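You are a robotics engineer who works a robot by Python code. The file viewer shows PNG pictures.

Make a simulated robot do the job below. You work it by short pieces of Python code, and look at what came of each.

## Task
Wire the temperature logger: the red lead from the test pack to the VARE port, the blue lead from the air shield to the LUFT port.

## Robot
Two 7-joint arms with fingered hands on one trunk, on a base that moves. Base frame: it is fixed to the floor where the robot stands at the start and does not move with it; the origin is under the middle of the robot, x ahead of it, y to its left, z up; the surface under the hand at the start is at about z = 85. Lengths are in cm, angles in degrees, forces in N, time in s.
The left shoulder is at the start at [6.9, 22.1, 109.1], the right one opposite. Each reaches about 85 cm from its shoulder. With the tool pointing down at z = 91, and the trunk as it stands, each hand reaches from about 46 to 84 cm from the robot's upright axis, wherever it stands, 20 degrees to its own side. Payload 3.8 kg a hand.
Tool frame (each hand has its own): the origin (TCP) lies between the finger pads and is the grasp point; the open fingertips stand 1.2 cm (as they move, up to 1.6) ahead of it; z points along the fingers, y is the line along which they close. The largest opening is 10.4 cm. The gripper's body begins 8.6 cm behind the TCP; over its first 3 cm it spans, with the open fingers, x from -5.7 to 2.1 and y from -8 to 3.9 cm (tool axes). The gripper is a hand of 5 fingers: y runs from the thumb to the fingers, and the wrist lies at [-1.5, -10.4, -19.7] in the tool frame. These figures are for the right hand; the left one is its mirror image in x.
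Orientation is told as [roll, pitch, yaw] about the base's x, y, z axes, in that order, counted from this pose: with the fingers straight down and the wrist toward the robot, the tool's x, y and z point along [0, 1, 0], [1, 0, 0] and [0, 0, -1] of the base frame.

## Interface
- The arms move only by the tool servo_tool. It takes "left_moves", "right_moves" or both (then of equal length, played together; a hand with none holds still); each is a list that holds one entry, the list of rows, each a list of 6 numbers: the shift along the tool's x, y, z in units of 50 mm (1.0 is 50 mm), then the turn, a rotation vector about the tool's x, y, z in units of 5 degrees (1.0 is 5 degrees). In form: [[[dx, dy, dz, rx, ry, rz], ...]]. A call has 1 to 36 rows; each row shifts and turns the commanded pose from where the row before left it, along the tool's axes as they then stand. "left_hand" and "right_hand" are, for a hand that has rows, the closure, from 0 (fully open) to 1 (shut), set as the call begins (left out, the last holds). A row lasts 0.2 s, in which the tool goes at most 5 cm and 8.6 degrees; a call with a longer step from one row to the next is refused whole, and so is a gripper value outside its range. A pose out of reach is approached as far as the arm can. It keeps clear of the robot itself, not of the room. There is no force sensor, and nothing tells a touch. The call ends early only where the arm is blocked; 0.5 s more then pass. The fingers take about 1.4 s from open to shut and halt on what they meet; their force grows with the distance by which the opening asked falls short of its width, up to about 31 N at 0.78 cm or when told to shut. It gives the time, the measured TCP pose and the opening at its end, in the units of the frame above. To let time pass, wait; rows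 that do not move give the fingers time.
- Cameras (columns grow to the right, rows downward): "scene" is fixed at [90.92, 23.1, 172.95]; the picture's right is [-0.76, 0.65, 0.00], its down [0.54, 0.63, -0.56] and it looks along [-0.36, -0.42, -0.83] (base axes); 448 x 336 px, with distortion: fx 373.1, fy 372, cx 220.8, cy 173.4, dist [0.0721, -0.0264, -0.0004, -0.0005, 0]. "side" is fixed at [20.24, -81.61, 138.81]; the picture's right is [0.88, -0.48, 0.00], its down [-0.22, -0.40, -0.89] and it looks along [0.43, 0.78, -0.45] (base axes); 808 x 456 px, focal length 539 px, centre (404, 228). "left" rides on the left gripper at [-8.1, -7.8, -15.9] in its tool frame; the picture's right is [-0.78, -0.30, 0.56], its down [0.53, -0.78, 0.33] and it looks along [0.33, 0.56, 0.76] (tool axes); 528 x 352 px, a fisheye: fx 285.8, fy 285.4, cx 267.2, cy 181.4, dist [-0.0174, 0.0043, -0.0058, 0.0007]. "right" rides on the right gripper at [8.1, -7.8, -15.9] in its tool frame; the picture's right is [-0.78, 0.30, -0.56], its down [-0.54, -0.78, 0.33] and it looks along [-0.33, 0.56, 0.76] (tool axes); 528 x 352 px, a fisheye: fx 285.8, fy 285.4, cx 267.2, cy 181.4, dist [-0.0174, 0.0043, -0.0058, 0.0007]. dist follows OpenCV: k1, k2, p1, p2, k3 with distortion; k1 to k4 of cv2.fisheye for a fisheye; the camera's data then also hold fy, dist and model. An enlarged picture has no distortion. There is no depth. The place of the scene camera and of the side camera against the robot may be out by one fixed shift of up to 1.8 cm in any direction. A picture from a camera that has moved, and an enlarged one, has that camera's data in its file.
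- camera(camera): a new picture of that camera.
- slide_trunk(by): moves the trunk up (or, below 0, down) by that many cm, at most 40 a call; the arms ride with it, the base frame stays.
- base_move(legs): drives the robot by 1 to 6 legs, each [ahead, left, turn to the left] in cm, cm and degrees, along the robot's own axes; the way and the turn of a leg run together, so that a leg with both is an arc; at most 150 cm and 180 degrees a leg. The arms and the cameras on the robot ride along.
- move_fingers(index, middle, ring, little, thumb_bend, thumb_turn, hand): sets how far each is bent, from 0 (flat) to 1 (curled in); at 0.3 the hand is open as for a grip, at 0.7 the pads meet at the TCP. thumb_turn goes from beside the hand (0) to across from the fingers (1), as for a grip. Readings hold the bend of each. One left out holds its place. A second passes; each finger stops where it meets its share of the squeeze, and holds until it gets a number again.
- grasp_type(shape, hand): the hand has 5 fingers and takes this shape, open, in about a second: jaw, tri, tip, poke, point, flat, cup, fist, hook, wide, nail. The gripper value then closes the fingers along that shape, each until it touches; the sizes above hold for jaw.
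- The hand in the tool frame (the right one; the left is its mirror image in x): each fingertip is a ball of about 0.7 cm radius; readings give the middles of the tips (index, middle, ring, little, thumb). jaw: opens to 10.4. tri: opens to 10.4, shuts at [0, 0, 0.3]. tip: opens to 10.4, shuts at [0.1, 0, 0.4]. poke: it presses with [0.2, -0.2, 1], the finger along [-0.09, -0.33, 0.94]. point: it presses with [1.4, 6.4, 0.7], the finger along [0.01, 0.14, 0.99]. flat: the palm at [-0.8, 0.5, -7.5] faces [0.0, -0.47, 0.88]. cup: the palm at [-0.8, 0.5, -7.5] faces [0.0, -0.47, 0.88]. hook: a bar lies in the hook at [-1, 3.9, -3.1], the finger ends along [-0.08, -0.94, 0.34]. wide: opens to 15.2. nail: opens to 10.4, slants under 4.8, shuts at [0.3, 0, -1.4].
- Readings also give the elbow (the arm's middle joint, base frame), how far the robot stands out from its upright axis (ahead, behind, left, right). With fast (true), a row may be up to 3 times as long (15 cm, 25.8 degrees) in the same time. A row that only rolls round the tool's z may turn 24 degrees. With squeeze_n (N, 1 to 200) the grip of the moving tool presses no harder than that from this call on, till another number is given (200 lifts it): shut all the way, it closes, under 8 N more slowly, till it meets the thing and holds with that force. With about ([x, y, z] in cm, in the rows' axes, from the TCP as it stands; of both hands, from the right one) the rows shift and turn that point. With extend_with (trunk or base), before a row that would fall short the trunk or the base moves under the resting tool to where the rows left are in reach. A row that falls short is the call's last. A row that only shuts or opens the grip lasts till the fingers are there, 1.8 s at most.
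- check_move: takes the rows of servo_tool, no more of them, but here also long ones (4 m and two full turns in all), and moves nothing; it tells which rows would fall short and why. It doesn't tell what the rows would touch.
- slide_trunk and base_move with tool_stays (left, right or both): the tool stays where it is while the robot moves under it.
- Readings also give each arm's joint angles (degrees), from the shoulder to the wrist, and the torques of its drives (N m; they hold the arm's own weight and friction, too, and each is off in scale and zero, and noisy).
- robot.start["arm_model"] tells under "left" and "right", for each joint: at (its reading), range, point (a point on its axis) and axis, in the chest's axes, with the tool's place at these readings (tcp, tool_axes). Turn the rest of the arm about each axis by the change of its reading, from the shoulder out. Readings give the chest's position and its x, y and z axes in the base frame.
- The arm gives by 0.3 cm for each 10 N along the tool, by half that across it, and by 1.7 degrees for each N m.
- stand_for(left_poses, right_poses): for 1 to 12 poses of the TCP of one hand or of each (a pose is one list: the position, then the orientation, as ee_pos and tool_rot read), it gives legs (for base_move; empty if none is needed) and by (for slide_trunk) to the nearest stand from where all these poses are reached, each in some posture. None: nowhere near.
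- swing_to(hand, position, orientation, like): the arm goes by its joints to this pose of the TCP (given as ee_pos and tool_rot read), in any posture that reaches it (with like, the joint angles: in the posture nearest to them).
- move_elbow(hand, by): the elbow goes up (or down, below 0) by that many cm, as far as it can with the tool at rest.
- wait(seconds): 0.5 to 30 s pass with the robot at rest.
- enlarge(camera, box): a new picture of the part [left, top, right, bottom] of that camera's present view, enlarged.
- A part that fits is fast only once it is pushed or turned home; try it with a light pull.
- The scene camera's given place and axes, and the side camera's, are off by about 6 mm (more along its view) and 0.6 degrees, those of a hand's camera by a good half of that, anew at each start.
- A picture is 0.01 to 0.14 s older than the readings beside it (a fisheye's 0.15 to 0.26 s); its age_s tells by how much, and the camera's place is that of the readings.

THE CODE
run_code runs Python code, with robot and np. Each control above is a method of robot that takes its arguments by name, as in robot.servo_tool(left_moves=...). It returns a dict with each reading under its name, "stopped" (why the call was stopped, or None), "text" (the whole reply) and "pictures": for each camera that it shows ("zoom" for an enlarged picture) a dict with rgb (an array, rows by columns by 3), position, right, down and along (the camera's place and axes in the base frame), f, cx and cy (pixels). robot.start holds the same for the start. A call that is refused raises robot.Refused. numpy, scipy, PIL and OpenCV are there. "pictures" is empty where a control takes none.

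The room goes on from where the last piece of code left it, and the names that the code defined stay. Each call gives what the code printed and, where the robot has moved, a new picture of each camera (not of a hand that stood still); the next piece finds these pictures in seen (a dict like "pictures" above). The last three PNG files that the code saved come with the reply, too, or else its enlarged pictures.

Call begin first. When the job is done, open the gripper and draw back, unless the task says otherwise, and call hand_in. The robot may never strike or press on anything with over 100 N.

Request:
begin()

```text
The code runs in /workdir/runs/start0.
clock: 0.0
left_ee_pos: [45.92, 8.39, 114.34]
left_tool_rot: [0.0, 0.0, 0.1]
left_width: 10.37
left_shape: jaw
left_bend: [0.3, 0.3, 0.3, 0.3, 0.3, 0.97]
left_fingertips: [[-0.63, 5.76, 0.29], [1.09, 5.93, 0.42], [2.75, 6.0, 0.06], [4.31, 5.63, -1.84], [0.01, -5.83, 0.14]]
left_joint angles: [111.0, 34.0, -54.3, 111.6, 74.0, -115.2, 66.8]
left_joint torques: [8.04, -0.44, 4.64, 0.22, -0.82, 0.13, 0.14]
left_elbow: [32.14, 36.59, 114.88]
right_ee_pos: [50.88, -31.16, 114.08]
right_tool_rot: [0.1, 0.0, 0.0]
right_width: 10.36
right_shape: jaw
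right_bend: [0.3, 0.3, 0.3, 0.3, 0.3, 0.97]
right_fingertips: [[0.71, 5.75, 0.3], [-1.13, 5.86, 0.36], [-2.8, 5.99, 0.02], [-4.3, 5.7, -1.85], [0.03, -5.91, 0.18]]
right_joint angles: [3.0, 120.7, 34.5, 104.0, 107.5, -70.6, 31.1]
right_joint torques: [10.79, 10.54, 9.97, -6.12, -0.42, 0.77, 0.0]
right_elbow: [11.9, -46.3, 124.85]
trunk travel left (down, up): [-17.5, 28.1]
robot x, y, heading: [0.06, 0.05, -0.2]
stands out: [58.5, 31.6, 43.8, 54.2]
chest position: [3.03, 0.01, 109.8]
chest axes: [[0.9785, 0.0, -0.2062], [0.0, 1.0, 0.0001], [0.2062, 0.0, 0.9785]]
at 0 s; pictures: scene, right, left, side
```

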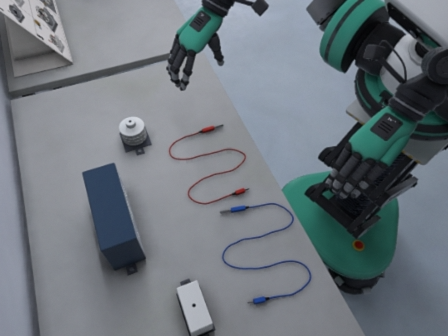

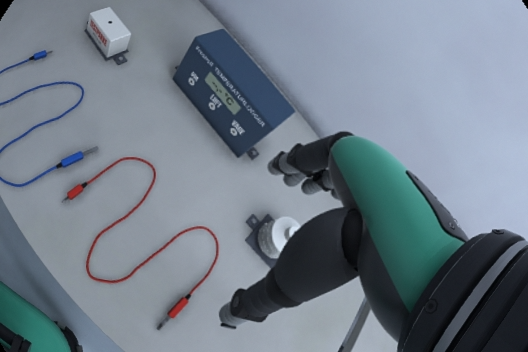

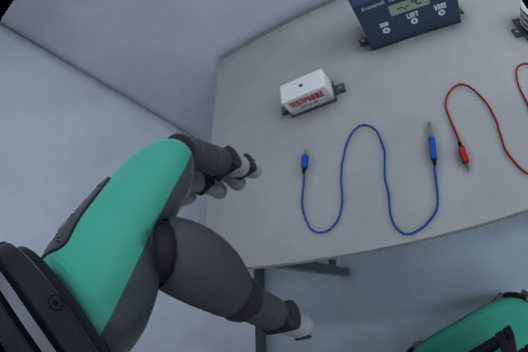

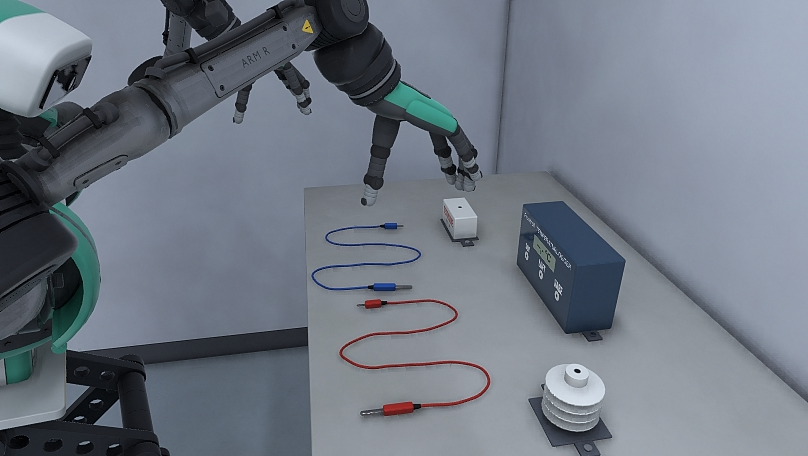

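```python
from PIL import Image
import json
print(robot.start.keys())
print(robot.start['text'] if 'text' in robot.start else '')
print(robot.start['arm_model'])
for k,v in robot.start['pictures'].items():
    print(k, {a:b for a,b in v.items() if a!='rgb'})
r=robot.enlarge(camera='side', box=[490,180,650,350]); Image.fromarray(r['pictures']['zoom']['rgb']).save('a.png')
print({a:b for a,b in r['pictures']['zoom'].items() if a!='rgb'}, r['pictures']['zoom']['rgb'].shape)
r=robot.enlarge(camera='side', box=[300,200,500,440]); Image.fromarray(r['pictures']['zoom']['rgb']).save('b.png')
r=robot.enlarge(camera='right', box=[160,20,310,170]); Image.fromarray(r['pictures']['zoom']['rgb']).save('c.png')
```

```text
dict_keys(['stopped', 'text', 'clock', 'left_ee_pos', 'left_tool_rot', 'left_width', 'left_shape', 'left_bend', 'left_fingertips', 'left_joint angles', 'left_joint torques', 'left_elbow', 'right_ee_pos', 'right_tool_rot', 'right_width', 'right_shape', 'right_bend', 'right_fingertips', 'right_joint angles', 'right_joint torques', 'right_elbow', 'trunk travel left (down, up)', 'robot x, y, heading', 'stands out', 'chest position', 'chest axes', 'pictures', 'arm_model'])
clock: 0.0
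left_ee_pos: [45.92, 8.39, 114.34]
left_tool_rot: [0.0, 0.0, 0.1]
left_width: 10.37
left_shape: jaw
left_bend: [0.3, 0.3, 0.3, 0.3, 0.3, 0.97]
left_fingertips: [[-0.63, 5.76, 0.29], [1.09, 5.93, 0.42], [2.75, 6.0, 0.06], [4.31, 5.63, -1.84], [0.01, -5.83, 0.14]]
left_joint angles: [111.0, 34.0, -54.3, 111.6, 74.0, -115.2, 66.8]
left_joint torques: [8.04, -0.44, 4.64, 0.22, -0.82, 0.13, 0.14]
left_elbow: [32.14, 36.59, 114.88]
right_ee_pos: [50.88, -31.16, 114.08]
right_tool_rot: [0.1, 0.0, 0.0]
right_width: 10.36
right_shape: jaw
right_bend: [0.3, 0.3, 0.3, 0.3, 0.3, 0.97]
right_fingertips: [[0.71, 5.75, 0.3], [-1.13, 5.86, 0.36], [-2.8, 5.99, 0.02], [-4.3, 5.7, -1.85], [0.03, -5.91, 0.18]]
right_joint angles: [3.0, 120.7, 34.5, 104.0, 107.5, -70.6, 31.1]
right_joint torques: [10.79, 10.54, 9.97, -6.12, -0.42, 0.77, 0.0]
right_elbow: [11.9, -46.3, 124.85]
trunk travel left (down, up): [-17.5, 28.1]
robot x, y, heading: [0.06, 0.05, -0.2]
stands out: [58.5, 31.6, 43.8, 54.2]
chest position: [3.03, 0.01, 109.8]
chest axes: [[0.9785, 0.0, -0.2062], [0.0, 1.0, 0.0001], [0.2062, 0.0, 0.9785]]
{'left': {'at': [110.96, 33.97, -54.27, 111.62, 74.01, -115.17, 66.78], 'range': [[-66.0, 170.0], [-23.0, 147.0], [-147.0, 147.0], [2.0, 144.0], [-164.0, 164.0], [-115.0, 115.0], [-172.0, 172.0]], 'point': [[3.97, 15.21, 0.02], [3.97, 22.12, 0.02], [10.75, 27.01, 2.62], [27.21, 36.44, 10.78], [28.68, 28.52, 18.12], [26.76, 9.97, 30.36], [30.91, 9.97, 26.74]], 'axis': [[0.0, -1.0, 0.0], [-0.3579, 0.0, 0.9338], [-0.7744, -0.5588, -0.2968], [0.5952, -0.4843, -0.6412], [0.0859, 0.8317, -0.5485], [-0.6041, -0.3943, -0.6925], [-0.7535, 0.0, 0.6574]], 'slides': [False, False, False, False, False, False, False], 'tcp': [41.05, 8.46, 13.21], 'tool_axes': [[-0.0001, 1.0, -0.0001], [0.9785, 0.0001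, 0.2062], [0.2062, -0.0001, -0.9785]]}, 'right': {'at': [2.99, 120.66, 34.46, 103.98, 107.54, -70.62, 31.11], 'range': [[-66.0, 170.0], [-23.0, 147.0], [-147.0, 147.0], [2.0, 144.0], [-164.0, 164.0], [-115.0, 115.0], [-172.0, 172.0]], 'point': [[3.97, -15.2, 0.02], [3.97, -22.1, 0.02], [3.73, -29.64, 4.48], [5.54, -46.37, 16.46], [14.23, -43.51, 22.4], [31.64, -32.63, 31.11], [35.79, -32.63, 27.49]], 'axis': [[0.0, -1.0, 0.0], [-0.9986, 0.0, -0.0524], [-0.0268, -0.8602, 0.5093], [-0.6022, 0.4205, 0.6786], [0.7807, 0.4878, 0.3906], [0.3405, -0.8562, 0.3886], [0.7533, 0.0011, -0.6577]], 'slides': [False, False, False, False, False, False, False], 'tcp': [45.92, -31.11, 13.96], 'tool_axes': [[-0.0008, 1.0, 0.0008], [0.9786, 0.0006, 0.2058], [0.2058, 0.0009, -0.9786]]}}
scene {'position': array([ 90.92,  23.1 , 172.95]), 'right': array([-0.7597,  0.6502,  0.    ]), 'down': array([ 0.5391,  0.6299, -0.559 ]), 'along': array([-0.3635, -0.4247, -0.8292]), 'f': 373.1, 'cx': 220.8, 'cy': 173.4, 'fy': 372.0, 'dist': array([ 0.0721, -0.0264, -0.0004, -0.0005,  0.    ]), 'model': 'radial', 'age_s': 0.112}
right {'position': array([ 43.12, -23.08, 129.69]), 'right': array([ 0.2961, -0.7768,  0.5559]), 'down': array([-0.7762, -0.5347, -0.3339]), 'along': array([ 0.5566, -0.3326, -0.7612]), 'f': 285.8, 'cx': 267.2, 'cy': 181.4, 'fy': 285.4, 'dist': array([-0.0174,  0.0043, -0.0058,  0.0007]), 'model': 'fisheye', 'age_s': 0.183}
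left {'position': array([ 38.11,   0.37, 130.23]), 'right': array([-0.2957, -0.7765, -0.5564]), 'down': array([-0.7778,  0.5339, -0.3317]), 'along': array([ 0.5547,  0.3346, -0.7618]), 'f': 285.8, 'cx': 267.2, 'cy': 181.4, 'fy': 285.4, 'dist': array([-0.0174,  0.0043, -0.0058,  0.0007]), 'model': 'fisheye', 'age_s': 0.183}
side {'position': array([ 20.24, -81.61, 138.81]), 'right': array([ 0.8757, -0.4829,  0.    ]), 'down': array([-0.2192, -0.3976, -0.891 ]), 'along': array([ 0.4302,  0.7802, -0.454 ]), 'f': 539.0, 'cx': 404.0, 'cy': 228.0, 'age_s': 0.119}
{'position': array([ 20.24, -81.61, 138.81]), 'right': array([ 0.8757, -0.4829,  0.    ]), 'down': array([-0.2192, -0.3976, -0.891 ]), 'along': array([ 0.4302,  0.7802, -0.454 ]), 'f': 1445.8, 'cx': -41.3, 'cy': 128.8, 'age_s': 0.119} (456, 808, 3)
at 0 s; pictures: a.png, b.png, c.png
```

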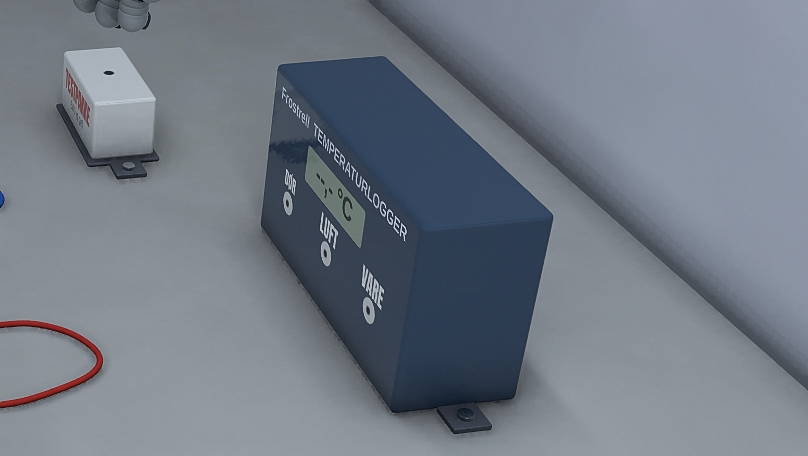

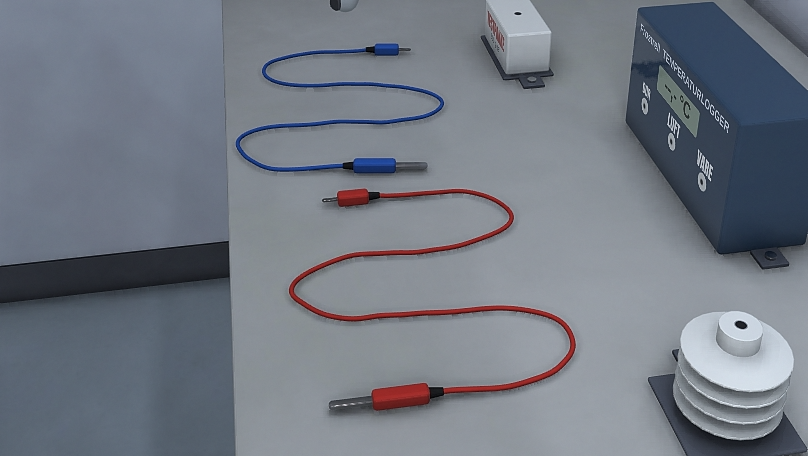

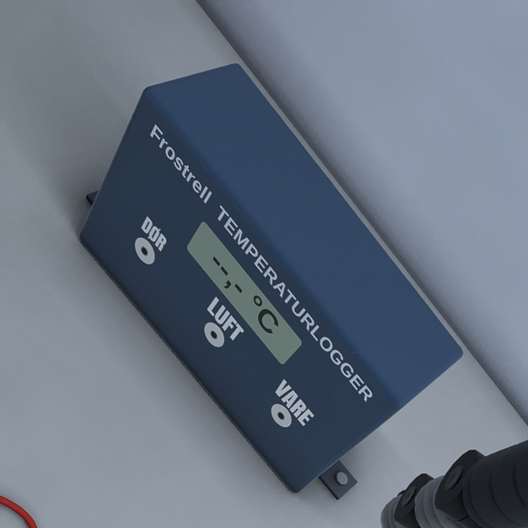

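```python
P={}
def zoom(cam,box,name=None):
    r=robot.enlarge(camera=cam, box=box); z=r['pictures']['zoom']
    if name:
        Image.fromarray(z['rgb']).save(name+'.png'); P[name]=z
    return z
zoom('side',[345,375,435,440],'s_redprobe')
zoom('side',[345,272,425,318],'s_mid')
zoom('side',[370,185,490,255],'s_far')
for k in P: print(k,{a:b for a,b in P[k].items() if a!='rgb'})
```

```text
s_redprobe {'position': array([ 20.24, -81.61, 138.81]), 'right': array([ 0.8757, -0.4829,  0.    ]), 'down': array([-0.2192, -0.3976, -0.891 ]), 'along': array([ 0.4302,  0.7802, -0.454 ]), 'f': 3781.3, 'cx': 502.2, 'cy': -1031.3, 'age_s': 0.119}
s_mid {'position': array([ 20.24, -81.61, 138.81]), 'right': array([ 0.8757, -0.4829,  0.    ]), 'down': array([-0.2192, -0.3976, -0.891 ]), 'along': array([ 0.4302,  0.7802, -0.454 ]), 'f': 5343.1, 'cx': 592.3, 'cy': -436.2, 'age_s': 0.119}
s_far {'position': array([ 20.24, -81.61, 138.81]), 'right': array([ 0.8757, -0.4829,  0.    ]), 'down': array([-0.2192, -0.3976, -0.891 ]), 'along': array([ 0.4302,  0.7802, -0.454 ]), 'f': 3511.2, 'cx': 234.6, 'cy': 280.1, 'age_s': 0.119}
at 0 s; pictures: s_redprobe.png, s_mid.png, s_far.png
```

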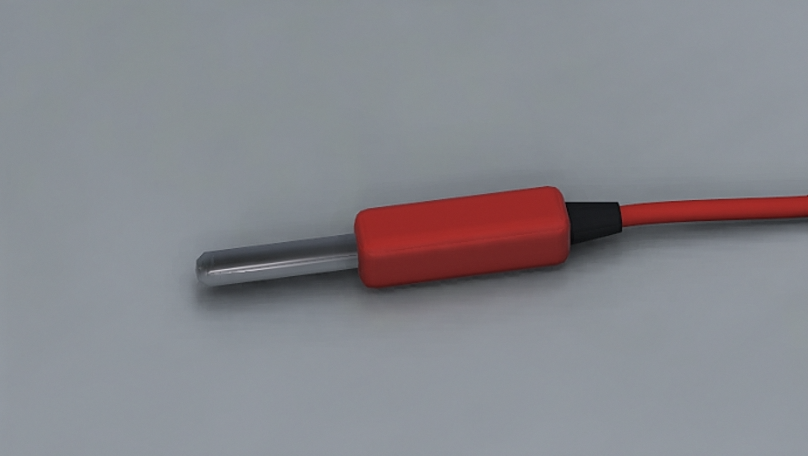

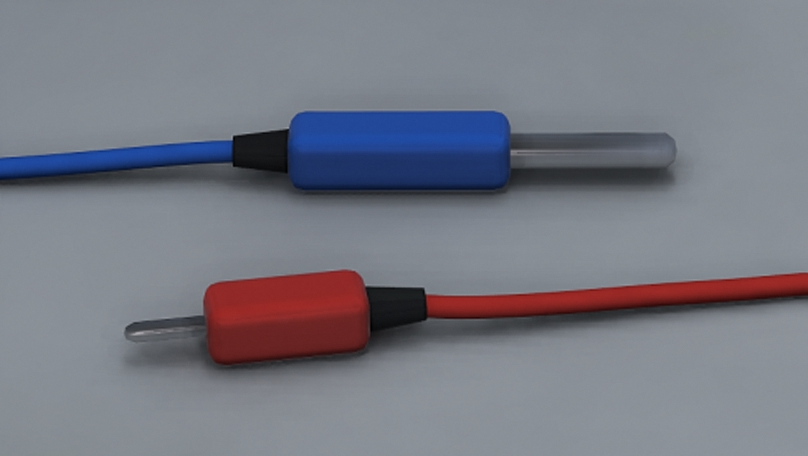

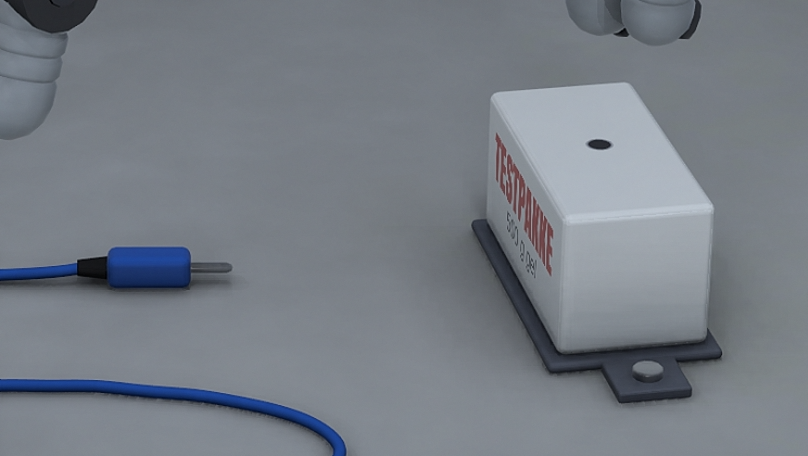

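```python
zoom('left',[400,105,490,185],'l_mid')
zoom('left',[265,55,355,180],'l_pack')
zoom('right',[140,280,215,345],'r_redprobe')
```

```text
at 0 s; pictures: l_mid.png, l_pack.png, r_redprobe.png
```

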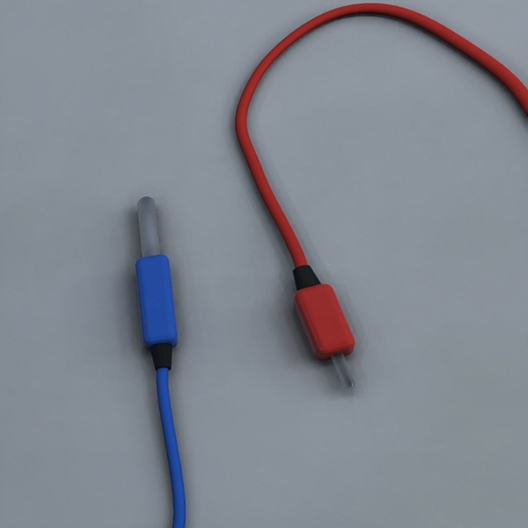

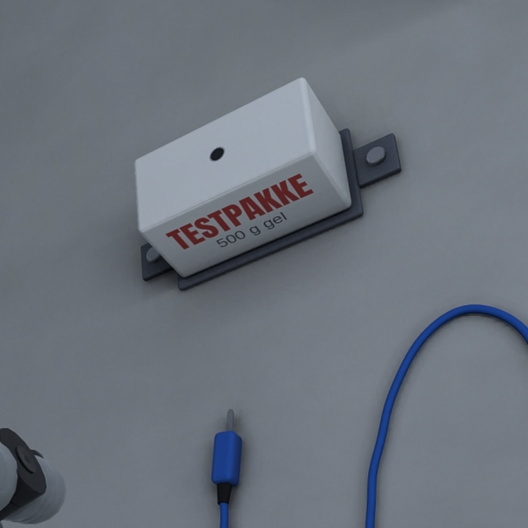

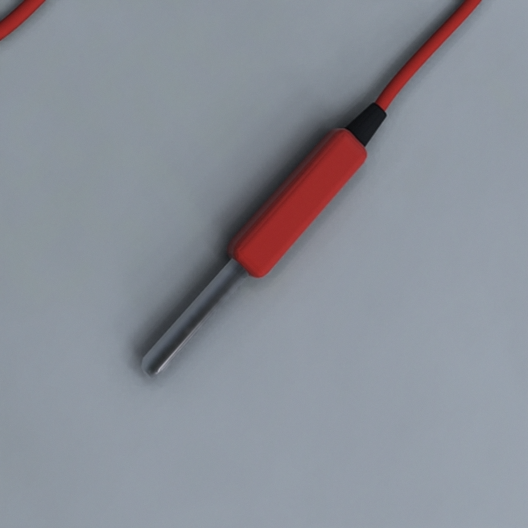

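```python
import cv2
from scipy.spatial.transform import Rotation as Rot
from scipy.optimize import least_squares
np.set_printoptions(precision=2,suppress=True,linewidth=160)
A=np.array
def unit(v): v=A(v,float); return v/np.linalg.norm(v)
def camR(p): return np.stack([p['right'],p['down'],p['along']],1).astype(float)
def Kmat(p): return A([[p['f'],0,p['cx']],[0,p.get('fy',p['f']),p['cy']],[0,0,1.]])
def ray(p,uv):
    pt=A([[uv]],float)
    if p.get('model')=='fisheye': n=cv2.fisheye.undistortPoints(pt,Kmat(p),A(p['dist'],float))[0,0]
    elif p.get('model')=='radial': n=cv2.undistortPoints(pt,Kmat(p),A(p['dist'],float))[0,0]
    else: n=[(uv[0]-p['cx'])/p['f'],(uv[1]-p['cy'])/p.get('fy',p['f'])]
    return A(p['position'],float), unit(camR(p)@A([n[0],n[1],1]))
def proj(p,X):
    X=A(X,float); c=np.linalg.solve(camR(p),X-p['position'])
    if p.get('model')=='fisheye':
        r=np.hypot(c[0],c[1]); th=np.arctan2(r,c[2]); k=p['dist']
        td=th*(1+k[0]*th**2+k[1]*th**4+k[2]*th**6+k[3]*th**8)
        return A([p['f']*td*c[0]/r+p['cx'],p['fy']*td*c[1]/r+p['cy']])
    if p.get('model')=='radial':
        return cv2.projectPoints(c[None],np.zeros(3),np.zeros(3),Kmat(p),A(p['dist'],float))[0][0,0]
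    return A([p['f']*c[0]/c[2]+p['cx'],p.get('fy',p['f'])*c[1]/c[2]+p['cy']])
def onz(p,uv,z):
    o,d=ray(p,uv); return o+d*(z-o[2])/d[2]
def tri(*obs):
    M=np.zeros((3,3));b=np.zeros(3);rs=[]
    for p,uv in obs:
        o,d=ray(p,uv);Q=np.eye(3)-np.outer(d,d);M+=Q;b+=Q@o;rs.append((o,Q))
    X=np.linalg.solve(M,b)
    return X,A([np.linalg.norm(Q@(X-o)) for o,Q in rs])
S0=robot.start['pictures']
for k in ['l_mid','l_pack','r_redprobe']: print(k,{a:b for a,b in P[k].items() if a!='rgb'})
print('red probe tip',tri((P['s_redprobe'],(197,270)),(P['r_redprobe'],(148,374))))
print('red probe boot end',tri((P['s_redprobe'],(621,216)),(P['r_redprobe'],(380,108))))
print('blue probe tip',tri((P['s_mid'],(677,150)),(P['l_mid'],(146,197))))
print('blue probe boot',tri((P['s_mid'],(233,151)),(P['l_mid'],(162,368))))
print('red plug tip',tri((P['s_mid'],(124,333)),(P['l_mid'],(351,389))))
print('red plug boot',tri((P['s_mid'],(426,305)),(P['l_mid'],(302,267))))
print('blue plug tip',tri((P['s_far'],(233,267)),(P['l_pack'],(231,409))))
print('blue plug boot',tri((P['s_far'],(78,268)),(P['l_pack'],(224,503))))
print('pack hole',tri((P['s_far'],(599,144)),(P['l_pack'],(217,154))))
zoom('side',[510,225,590,320],'s_ports')
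zoom('right',[175,60,255,145],'r_ports')
zoom('side',[520,350,620,456],'s_shield')
```

```text
l_mid {'position': array([ 38.11,   0.37, 130.23]), 'right': array([-0.3 , -0.78, -0.56]), 'down': array([-0.78,  0.53, -0.33]), 'along': array([ 0.55,  0.33, -0.76]), 'f': 979.0, 'cx': -492.9, 'cy': 431.2, 'age_s': 0.183}
l_pack {'position': array([ 38.11,   0.37, 130.23]), 'right': array([-0.3 , -0.78, -0.56]), 'down': array([-0.78,  0.53, -0.33]), 'along': array([ 0.55,  0.33, -0.76]), 'f': 1078.8, 'cx': 83.3, 'cy': 533.2, 'age_s': 0.183}
r_redprobe {'position': array([ 43.12, -23.08, 129.69]), 'right': array([ 0.3 , -0.78,  0.56]), 'down': array([-0.78, -0.53, -0.33]), 'along': array([ 0.56, -0.33, -0.76]), 'f': 1474.1, 'cx': 812.6, 'cy': -528.9, 'age_s': 0.183}
red probe tip (array([ 40.67, -34.09,  85.64]), array([0.6, 0.6]))
red probe boot end (array([ 48.14, -36.69,  85.73]), array([0.53, 0.53]))
blue probe tip (array([ 60.66, -12.11,  86.36]), array([0.39, 0.39]))
blue probe boot (array([53.78, -8.21, 86.23]), array([0.41, 0.41]))
red plug tip (array([ 49.71, -12.38,  86.2 ]), array([0.35, 0.35]))
red plug boot (array([ 54.59, -14.15,  86.27]), array([0.4, 0.4]))
blue plug tip (array([70.71,  9.49, 86.48]), array([0.34, 0.34]))
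blue plug boot (array([66.23, 11.95, 86.44]), array([0.36, 0.36]))
pack hole (array([80.68,  3.13, 91.37]), array([0.34, 0.34]))
at 0 s; pictures: s_ports.png, r_ports.png, s_shield.png
```

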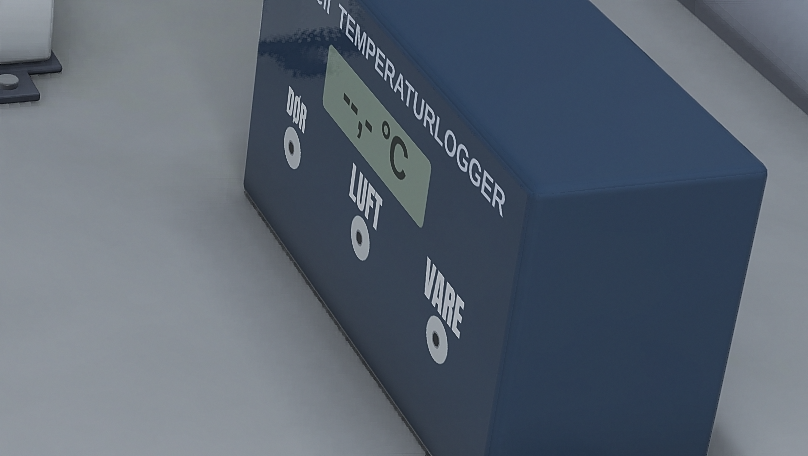

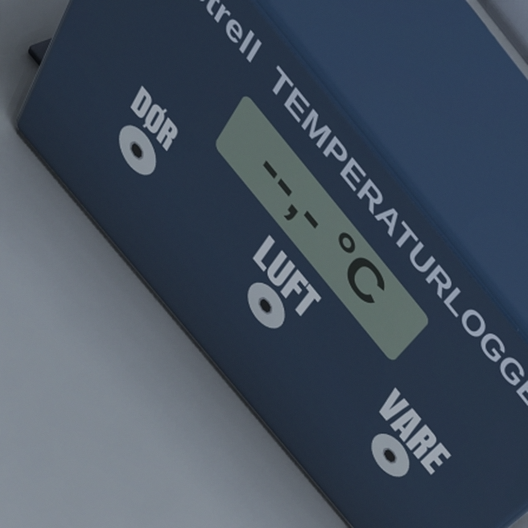

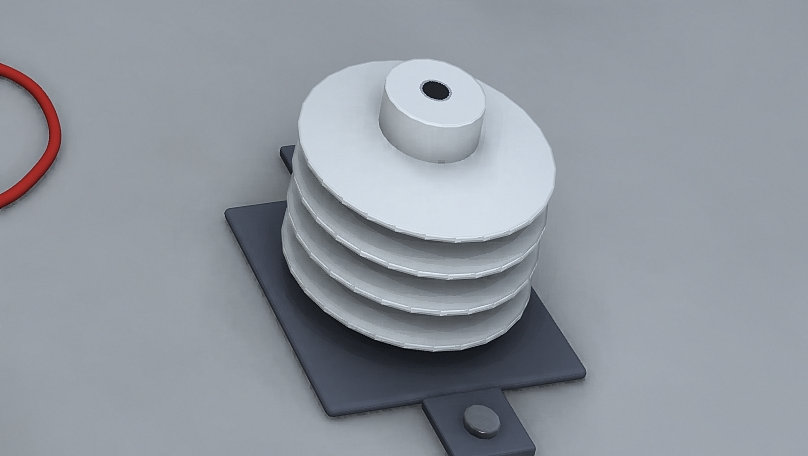

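```python
for n,a,b in [('DOR',(292,148),(137,150)),('LUFT',(359,238),(265,305)),('VARE',(436,340),(390,455))]:
    print(n,tri((P['s_ports'],a),(P['r_ports'],b)))
z=zoom('scene',[105,105,165,165],'c_shield')
z=zoom('scene',[165,270,225,336],'c_pack')
def ortho(p,z,xr=(30,100),yr=(-65,30),s=9):
    xs=np.arange(xr[1],xr[0],-1/s); ys=np.arange(yr[1],yr[0],-1/s)
    X,Y=np.meshgrid(xs,ys,indexing='ij'); W=np.stack([X,Y,np.full_like(X,z)],-1).reshape(-1,3)
    c=(W-p['position'])@np.linalg.inv(camR(p)).T
    if p.get('model')=='fisheye':
        r=np.hypot(c[:,0],c[:,1])+1e-9; th=np.arctan2(r,c[:,2]); k=p['dist']
        td=th*(1+k[0]*th**2+k[1]*th**4+k[2]*th**6+k[3]*th**8)
        u=p['f']*td*c[:,0]/r+p['cx'];v=p['fy']*td*c[:,1]/r+p['cy']
    elif p.get('model')=='radial':
        uv=cv2.projectPoints(c,np.zeros(3),np.zeros(3),Kmat(p),A(p['dist'],float))[0][:,0];u,v=uv[:,0],uv[:,1]
    else:
        u=p['f']*c[:,0]/c[:,2]+p['cx'];v=p.get('fy',p['f'])*c[:,1]/c[:,2]+p['cy']
    im=cv2.remap(np.ascontiguousarray(p['rgb']),u.reshape(X.shape).astype('f4'),v.reshape(X.shape).astype('f4'),cv2.INTER_CUBIC)
    for x in range(int(np.ceil(xr[0]/10)*10),int(xr[1])+1,10):
        r_=int((xr[1]-x)*s); cv2.line(im,(0,r_),(im.shape[1],r_),(255,255,0),1); cv2.putText(im,str(x),(2,r_-2),0,0.4,(255,255,0))
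    for y in range(int(np.ceil(yr[0]/10)*10),int(yr[1])+1,10):
        c_=int((yr[1]-y)*s); cv2.line(im,(c_,0),(c_,im.shape[0]),(255,255,0),1); cv2.putText(im,str(y),(c_+2,12),0,0.4,(255,255,0))
    return im
Image.fromarray(ortho(S0['scene'],85.3)).save('map.png')
```

```text
DOR (array([ 80.39, -18.67,  90.54]), array([0.3, 0.3]))
LUFT (array([ 78.47, -24.54,  90.36]), array([0.3, 0.3]))
VARE (array([ 76.55, -30.5 ,  90.2 ]), array([0.3, 0.3]))
at 0 s; pictures: c_shield.png, c_pack.png, map.png
```

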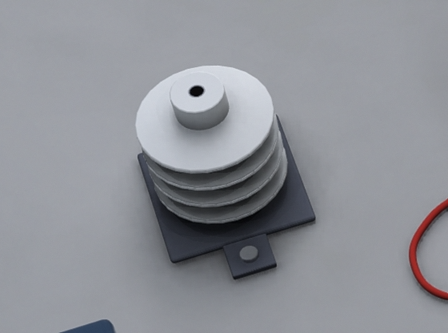

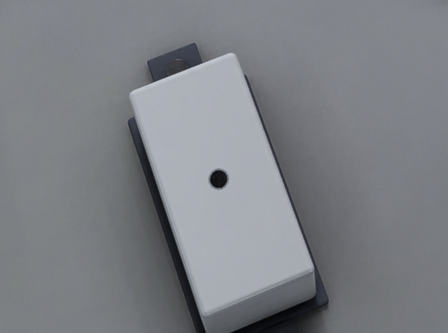

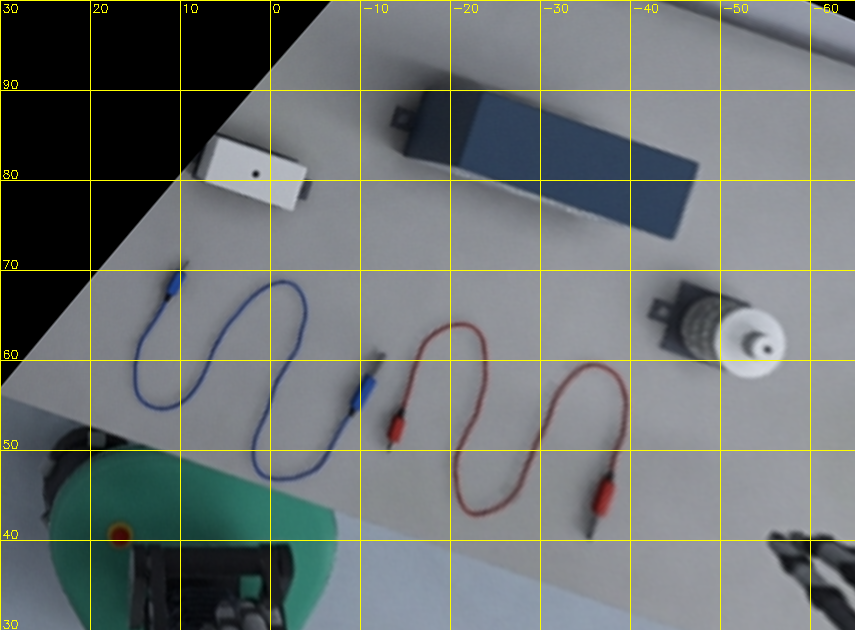

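```python
print('shield',tri((P['s_shield'],(435,90)),(P['c_shield'],(196,91))))
print('pack',tri((P['s_far'],(599,144)),(P['c_pack'],(218,179))),tri((P['l_pack'],(217,154)),(P['c_pack'],(218,179))))
R0=A([[0,1,0],[1,0,0],[0,0,-1.]])
def e2R(e): return Rot.from_euler('xyz',e,degrees=True).as_matrix()@R0
def R2e(R): return Rot.from_matrix(R@R0.T).as_euler('xyz',degrees=True)
ST=dict(robot.start)
def upd(r):
    for k,v in r.items():
        if k not in('pictures',): ST[k]=v
    if r.get('stopped'): print('STOPPED:',r['stopped'])
    return r
def pose(h): return A(ST[h+'_ee_pos'],float), e2R(ST[h+'_tool_rot'])
def show(h):
    print(h,'pos',A(ST[h+'_ee_pos']),'rot',A(ST[h+'_tool_rot']),'w',ST[h+'_width'],'q',A(ST[h+'_joint angles']),'elbow',A(ST[h+'_elbow']))
def rows_between(p0,Ra,p1,Rb,step=3.0,rstep=6.0,nmin=1):
    rv=Rot.from_matrix(Ra.T@Rb).as_rotvec()
    n=int(max(nmin,np.ceil(np.linalg.norm(p1-p0)/step),np.ceil(np.degrees(np.linalg.norm(rv))/rstep)))
    rows=[];R=Ra.copy()
    for i in range(n):
        d=R.T@((p1-p0)/n)
        rows.append(list(d/5)+list(np.degrees(rv/n)/5))
        R=R@Rot.from_rotvec(rv/n).as_matrix()
    return [[float(x) for x in r] for r in rows]
def servo(h,rows,grip=None,**kw):
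    r=None
    for i in range(0,len(rows),36):
        a={h+'_moves':[rows[i:i+36]]}
        if grip is not None: a[h+'_hand']=grip
        r=upd(robot.servo_tool(**a,**kw))
        if r.get('stopped'): break
    return r
def goto(h,p,R=None,step=3.0,rstep=6.0,grip=None,**kw):
    p0,Ra=pose(h)
    if R is None: R=Ra
    return servo(h,rows_between(p0,Ra,A(p,float),R,step,rstep),grip,**kw)
def shift(h,d,step=2.0,**kw):
    p0,Ra=pose(h)
    return servo(h,rows_between(p0,Ra,p0+A(d,float),Ra,step),**kw)
def grip(h,g,**kw): return servo(h,[[0]*6],g,**kw)
for sh in ['tip','tri','nail']:
    upd(robot.grasp_type(shape=sh,hand='right'))
    print(sh,'open',ST['right_width'],ST['right_bend'],ST['right_fingertips'])
    for g in [0.6,0.75,0.88]:
        grip('right',g); print(sh,g,ST['right_width'],ST['right_bend'],ST['right_fingertips'])
    zoom('side',[330,60,530,220],'h_'+sh)
```

```text
shield (array([ 63.69, -47.52,  93.33]), array([0.39, 0.39]))
pack (array([81.05,  3.34, 90.91]), array([0.38, 0.38])) (array([81.4 ,  3.16, 91.16]), array([0.02, 0.02]))
tip open 10.32 [0.31, 0.9, 0.92, 0.92, 0.3, 0.97] [[-0.05, 5.82, 0.33], [-0.91, -0.38, -4.28], [-2.53, -0.83, -5.0], [-3.58, -0.86, -5.63], [0.03, -5.91, 0.18]]
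tip 0.6 4.21 [0.54, 0.93, 0.95, 0.96, 0.53, 1.0] [[0.02, 2.72, 0.27], [-0.82, -0.43, -4.69], [-2.45, -0.75, -5.56], [-3.56, -0.8, -6.07], [0.01, -2.71, 0.26]]
tip 0.75 2.42 [0.61, 0.93, 0.95, 0.96, 0.61, 1.0] [[0.15, 1.81, 0.4], [-0.87, -0.4, -4.79], [-2.46, -0.68, -5.59], [-3.59, -0.8, -6.24], [-0.04, -1.78, 0.18]]
tip 0.88 1.22 [0.68, 0.93, 0.95, 0.96, 0.65, 1.0] [[0.06, 0.95, 0.26], [-0.87, -0.4, -4.79], [-2.5, -0.89, -5.69], [-3.59, -0.8, -6.24], [-0.02, -1.13, 0.19]]
tri open 10.02 [0.32, 0.33, 0.95, 0.96, 0.3, 0.97] [[0.79, 5.81, 0.33], [-0.81, 5.61, 0.44], [-2.5, -0.73, -5.57], [-3.59, -0.8, -6.24], [0.08, -5.9, 0.18]]
tri 0.6 4.03 [0.54, 0.54, 0.95, 0.96, 0.55, 1.0] [[0.93, 2.86, 0.36], [-0.89, 2.79, 0.38], [-2.45, -0.69, -5.54], [-3.59, -0.8, -6.24], [0.04, -2.82, 0.27]]
tri 0.75 2.51 [0.61, 0.61, 0.95, 0.96, 0.61, 1.0] [[0.91, 1.84, 0.39], [-0.94, 1.86, 0.34], [-2.51, -0.76, -5.63], [-3.68, -0.85, -6.19], [0.01, -1.76, 0.2]]
tri 0.88 1.22 [0.71, 0.71, 0.98, 0.99, 0.77, 1.0] [[0.84, 0.65, 0.15], [-0.88, 0.71, 0.05], [-2.45, -0.69, -5.85], [-3.56, -0.78, -6.46], [0.14, -0.2, -0.09]]
nail open 8.96 [0.32, 0.92, 0.95, 0.96, 0.35, 0.98] [[0.09, 5.83, 0.18], [-0.87, -0.4, -4.6], [-2.52, -0.7, -5.58], [-3.72, -0.88, -6.18], [-0.01, -5.76, 0.24]]
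nail 0.6 4.17 [0.64, 0.93, 0.95, 0.96, 0.41, 1.0] [[0.11, 2.79, -1.43], [-0.9, -0.4, -4.72], [-2.5, -0.69, -5.46], [-3.72, -0.88, -6.18], [0.11, -2.88, -1.48]]
nail 0.75 2.6 [0.71, 0.93, 0.95, 0.96, 0.5, 1.0] [[0.15, 1.97, -1.37], [-0.9, -0.4, -4.72], [-2.5, -0.69, -5.46], [-3.58, -0.75, -6.24], [0.19, -2.08, -1.52]]
nail 0.88 1.38 [0.73, 0.93, 0.95, 0.96, 0.5, 1.0] [[0.36, 1.34, -1.41], [-0.9, -0.4, -4.72], [-2.5, -0.69, -5.46], [-3.58, -0.75, -6.24], [0.29, -1.4, -1.48]]
at 15 s; pictures: scene, right, side, h_tip.png, h_tri.png, h_nail.png
```

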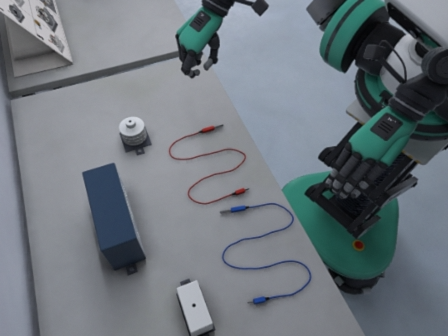

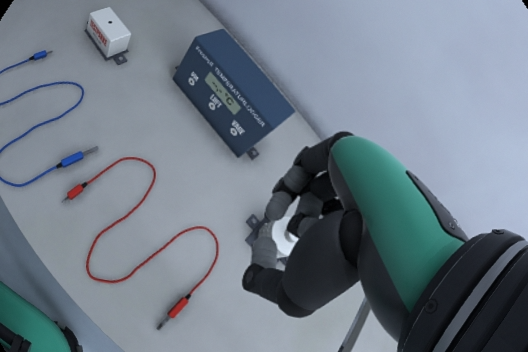

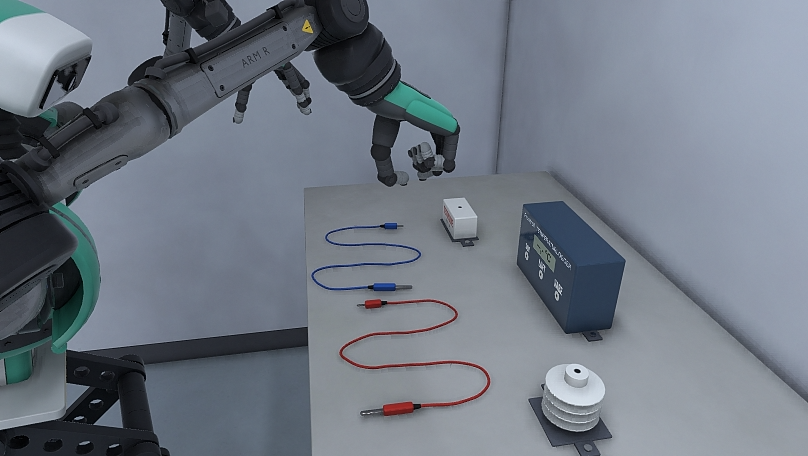

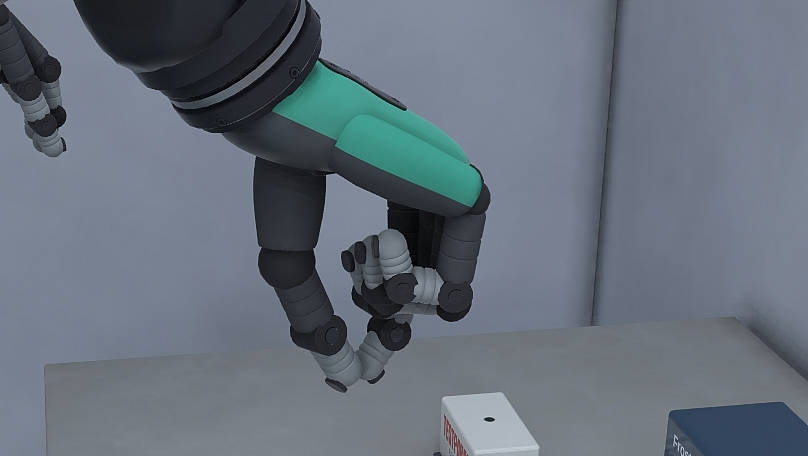

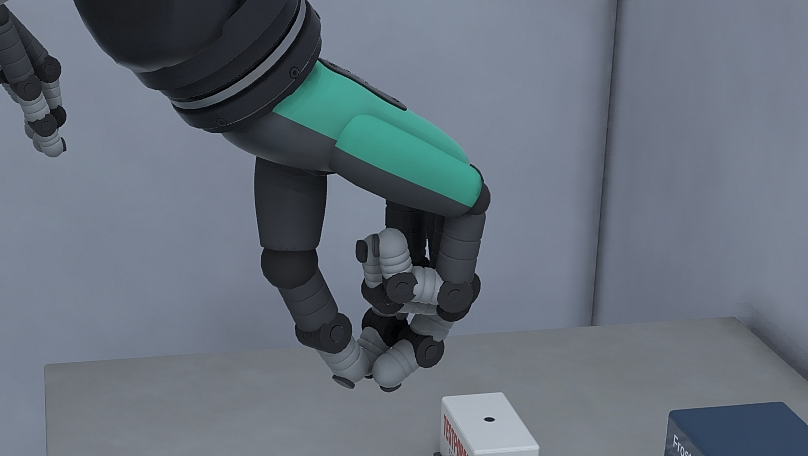

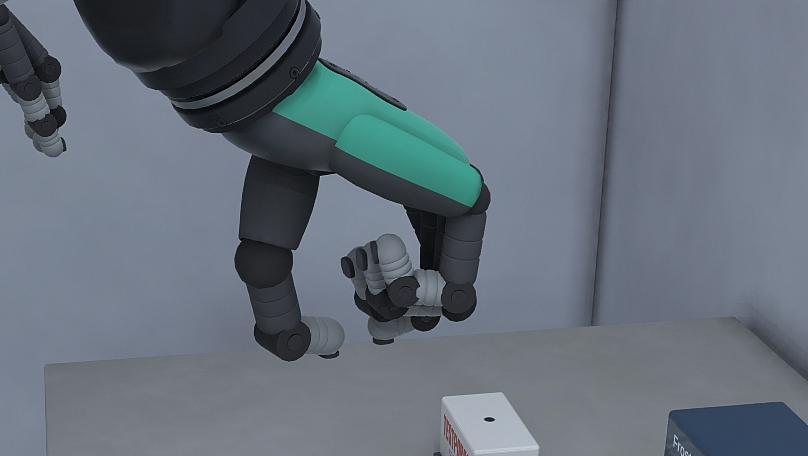

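```python
upd(robot.grasp_type(shape='tip',hand='right'))
upd(robot.grasp_type(shape='tip',hand='left'))
AM=robot.start['arm_model']
def chest():
    return A(ST['chest position'],float), A(ST['chest axes'],float).T
def fk_local(h,q):
    m=AM[h]; R=np.eye(3); t=np.zeros(3); pts=[];axs=[]
    for i in range(7):
        a=unit(m['axis'][i]); p=A(m['point'][i])
        pts.append(R@p+t); axs.append(R@a)
        Ri=Rot.from_rotvec(a*np.radians(q[i]-m['at'][i])).as_matrix()
        t=R@(p-Ri@p)+t; R=R@Ri
    return R@A(m['tcp'])+t, R@A(m['tool_axes']).T, A(pts), A(axs)
def fk(h,q,ch=None):
    c,C=ch or chest(); p,R,pts,ax=fk_local(h,q)
    return c+C@p, C@R, c+pts@C.T, ax@C.T
print(fk('right',ST['right_joint angles'])[:3], pose('right'))
def ik(h,p,R,q0,ch=None,it=60):
    rg=A(AM[h]['range']); q=A(q0,float).copy()
    for k in range(it):
        pp,RR,pts,ax=fk(h,q,ch)
        e=np.r_[(p-pp)/20,Rot.from_matrix(R@RR.T).as_rotvec()]
        if np.linalg.norm(e)<1e-4 and k>8: break
        J=np.vstack([np.cross(ax,pp-pts).T/20,ax.T])
        Ji=J.T@np.linalg.inv(J@J.T+1e-3*np.eye(6))
        mid=rg.mean(1); hw=(rg[:,1]-rg[:,0])/2
        g=-((q-mid)/hw)**5*0.15*(k<it-15)
        dq=Ji@e+(np.eye(7)-Ji@J)@g
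        dq*=min(1,0.4/np.abs(dq).max())
        q=np.clip(q+np.degrees(dq),rg[:,0],rg[:,1])
    pp,RR,pts,ax=fk(h,q,ch)
    return q,np.linalg.norm(p-pp)+20*Rot.from_matrix(R@RR.T).magnitude(),pts
def grasp_R(h,pin,ydir,tilt):
    # pin: direction of the pin; ydir: tool y; tilt: angle by which tool z leans toward the pin; pin on index side
    pin=unit(pin); y=unit(A(ydir,float)-pin*np.dot(pin,ydir)); s=1 if h=='right' else -1
    x0=s*pin; z0=np.cross(x0,y); a=np.radians(tilt)
    z=z0*np.cos(a)+pin*np.sin(a); x=np.cross(y,z)
    return np.stack([x,y,z],1)
def hdir(a): return A([np.cos(np.radians(a)),np.sin(np.radians(a)),0])
def flatR(h,ang,tilt): return grasp_R(h,hdir(ang),hdir(ang-90 if h=='right' else ang+90),tilt)
def vertR(h,zang,tilt): # pin down, tool z heading zang
    return grasp_R(h,[0,0,-1],hdir(zang+90 if h=='right' else zang-90),tilt)
print(R2e(flatR('right',160,30)),flatR('right',160,30),vertR('right',0,30))
def chk(h,poses):
    p0,Ra=pose(h); rows=[]
    for p1,Rb in poses:
        p1=A(p1,float); rv=Rot.from_matrix(Ra.T@Rb).as_rotvec()
        rows.append([float(x) for x in list(Ra.T@(p1-p0)/5)+list(np.degrees(rv)/5)]); p0,Ra=p1,Rb
    r=robot.check_move(**{h+'_moves':[rows]}); return r['text']
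Rg=flatR('right',160,30)
print(chk('right',[([45,-35.5,98],Rg),([45,-35.5,86.2],Rg),([45,-35.5,100],Rg),([55,-25,105],vertR('right',0,30)),([81,3,100],vertR('right',10,30)),([81,3,93],vertR('right',10,30))]))
```

```text
(array([ 50.85, -31.08, 114.03]), array([[-0.,  1.,  0.],
       [ 1.,  0., -0.],
       [-0.,  0., -1.]]), array([[  6.92, -15.19, 109.  ],
       [  6.92, -22.09, 109.  ],
       [  7.6 , -29.63, 113.42],
       [ 11.84, -46.35, 124.78],
       [ 21.56, -43.48, 128.8 ],
       [ 40.38, -32.58, 133.74],
       [ 43.7 , -32.59, 129.35]])) (array([ 50.87, -31.16, 114.09]), array([[ 0.,  1.,  0.],
       [ 1.,  0.,  0.],
       [ 0.,  0., -1.]]))
[30.  0. 70.] [[-0.81  0.34 -0.47]
 [ 0.3   0.94  0.17]
 [ 0.5   0.   -0.87]] [[-0.5   0.    0.87]
 [ 0.    1.   -0.  ]
 [-0.87  0.   -0.5 ]]
right hand would fall short: row 5, 6 (row 5: joint 1, 2 at its end (1 is at the shoulder); short by 10.0 cm and 2.0 degrees; another posture of the arm reaches the last pose; with extend_with the robot looks for a place from which the rows are in reach)
right fingertips at the last pose, as now bent (base frame): [[80.1, 8.9, 92.9], [77.4, 2.0, 96.1], [77.6, 1.8, 97.9], [77.5, 1.6, 99.2], [82.1, -2.7, 92.9]]
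at 18 s; pictures: scene, right, left, side
```

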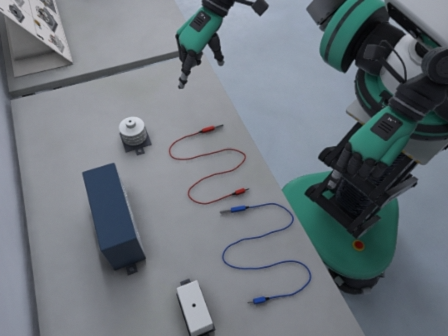

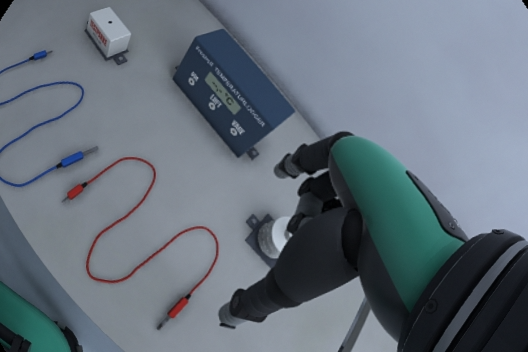

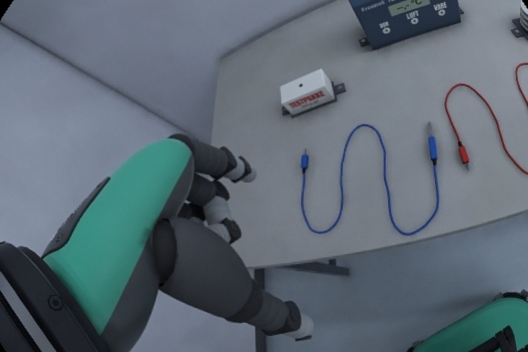

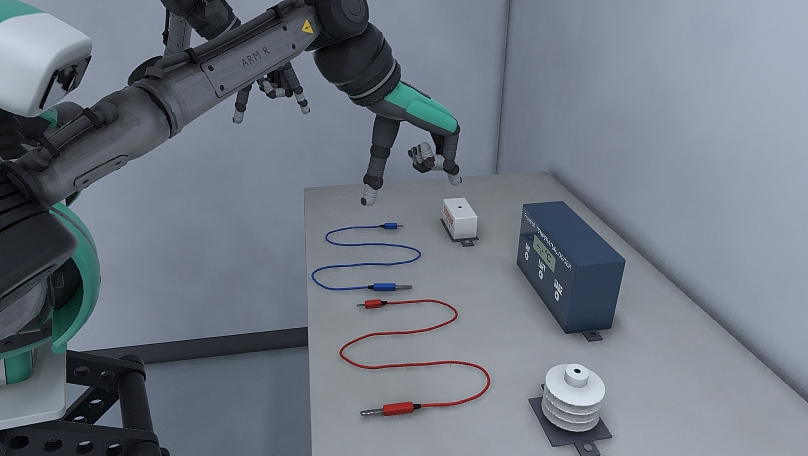

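```python
from scipy import ndimage as ndi
FE={'DOR':A([80.39,-18.67,90.4]),'LUFT':A([78.47,-24.54,90.3]),'VARE':A([76.55,-30.5,90.2]),'pack':A([81.2,3.2,91.1]),'shield':A([63.7,-47.5,93.3])}
CORR={c:np.zeros(6) for c in ['scene','side','left','right']}
def orth(M):
    u,s,vt=np.linalg.svd(M); return u@vt
def fix(p,cam,corr=None):
    c=CORR[cam] if corr is None else corr
    R=orth(camR(p)); q=dict(p); q['position']=A(p['position'])+R@c[:3]
    R2=R@Rot.from_rotvec(np.radians(c[3:])).as_matrix()
    q['right'],q['down'],q['along']=R2.T; q['cam']=cam
    return q
def snap(cam):
    r=robot.camera(camera=cam); return r['pictures'][cam]
def look(cam,X,half=44,name=None,full=None):
    p=full or snap(cam); H,W=p['rgb'].shape[:2]
    uv=proj(fix(p,cam),X)
    if not(3<uv[0]<W-3 and 3<uv[1]<H-3): return None
    hx=half*(W/H if cam in('side','scene') else 1); hy=half
    box=[max(0,uv[0]-hx),max(0,uv[1]-hy),min(W,uv[0]+hx),min(H,uv[1]+hy)]
    z=robot.enlarge(camera=cam,box=[int(round(b)) for b in box])['pictures']['zoom']
    z=dict(z); z['raw']={k:v for k,v in z.items() if k!='rgb'}; z=fix(z,cam)
    if name: P[name]=z; Image.fromarray(z['rgb']).save(name+'.png')
    return z
def find_hole(z,X,rad=2.0):
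    uv=proj(z,X); d=np.linalg.norm(X-z['position']); pr=z['f']/d
    g=cv2.GaussianBlur(z['rgb'].astype('f4').mean(2),(0,0),0.8)
    H,W=g.shape; yy,xx=np.mgrid[:H,:W]; m=np.hypot(xx-uv[0],yy-uv[1])<rad*pr*1.3
    if m.sum()<50: return None
    hi=np.percentile(g[m],99); lo=np.percentile(g[m],0.3); th=lo+0.55*(hi-lo)
    br=g>th; holes=ndi.binary_fill_holes(br)&~br
    lab,n=ndi.label(holes); best=None
    for i in range(1,n+1):
        mk=lab==i; ar=mk.sum()
        if ar<0.03*pr*pr or ar>1.6*pr*pr: continue
        cy_,cx_=ndi.center_of_mass(mk)
        if not m[int(cy_),int(cx_)]: continue
        cov=np.cov(np.stack([xx[mk],yy[mk]])); el=ar/(4*np.pi*np.sqrt(max(np.linalg.det(cov),1e-9)))
        if el<0.96: continue
        sc=np.hypot(cx_-uv[0],cy_-uv[1])/pr-ar/pr/pr*8
        if best is None or sc<best[0]: best=(sc,A([cx_,cy_]),4*np.sqrt(np.linalg.eigvalsh(cov))/pr)
    return None if best is None else best[1:]
OBS=[]
def survey(cam,names=None,half=30):
    p=snap(cam); tiles=[]
    for n in names or FE:
        z=look(cam,FE[n],half,full=p)
        if z is None: continue
        f=find_hole(z,FE[n]); uv=proj(z,FE[n])
        im=z['rgb'].copy()
        if f is not None:
            OBS.append(dict(cam=cam,n=n,raw=z['raw'],uv=f[0],t=ST['clock'])); uv2=f[0]
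            print(cam,n,f[0],'size',f[1],'err mm',(f[0]-uv)/z['f']*np.linalg.norm(FE[n]-z['position'])*10)
            cv2.drawMarker(im,tuple(int(round(x)) for x in f[0]),(255,0,0),cv2.MARKER_CROSS,7,1); uv=uv2
        t=cv2.getRectSubPix(im,(160,160),(float(uv[0]),float(uv[1]))); cv2.putText(t,cam+' '+n,(2,12),0,0.4,(255,255,0)); tiles.append(t)
    return tiles
def sheet(tiles,name,nc=6):
    while len(tiles)%nc: tiles=tiles+[np.zeros_like(tiles[0])]
    Image.fromarray(np.vstack([np.hstack(tiles[i:i+nc]) for i in range(0,len(tiles),nc)])).save(name+'.png')
T=[]
for c in ['side','scene','left','right']: T+=survey(c,['pack','shield'] if c=='scene' else None)
sheet(T,'sheet')
```

```text
side DOR [392.1  233.64] size [0.21 0.54] err mm [-2.62  0.7 ]
side LUFT [393.23 231.81] size [0.22 0.56] err mm [-2.29  1.41]
side VARE [393.   233.37] size [0.24 0.58] err mm [-2.52  1.87]
side pack [380.43 236.54] size [0.35 0.8 ] err mm [-6.05  1.57]
side shield [380.01 227.99] size [0.55 0.88] err mm [-4.03  0.48]
scene pack [217.47 168.99] size [0.81 0.85] err mm [-1.77  0.96]
scene shield [217.14 162.84] size [0.59 0.82] err mm [-4.2  -1.07]
left DOR [209.81 292.4 ] size [0.52 0.84] err mm [-9.44 -2.2 ]
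left LUFT [216.56 263.56] size [0.55 1.02] err mm [-6.41 -5.12]
left VARE [231.76 232.47] size [0.6  1.24] err mm [-2.63 -7.99]
left pack [253.37 274.52] size [0.57 0.89] err mm [-0.74 -2.18]
right DOR [291.99 273.35] size [0.35 0.62] err mm [ 2.51 -3.34]
right LUFT [283.38 271.02] size [0.35 0.57] err mm [ 2.52 -2.52]
right VARE [275.1  263.86] size [0.34 0.55] err mm [ 1.96 -2.12]
right pack [319.42 281.2 ] size [0.76 1.45] err mm [12.06  7.49]
at 23 s; pictures: sheet.png
```

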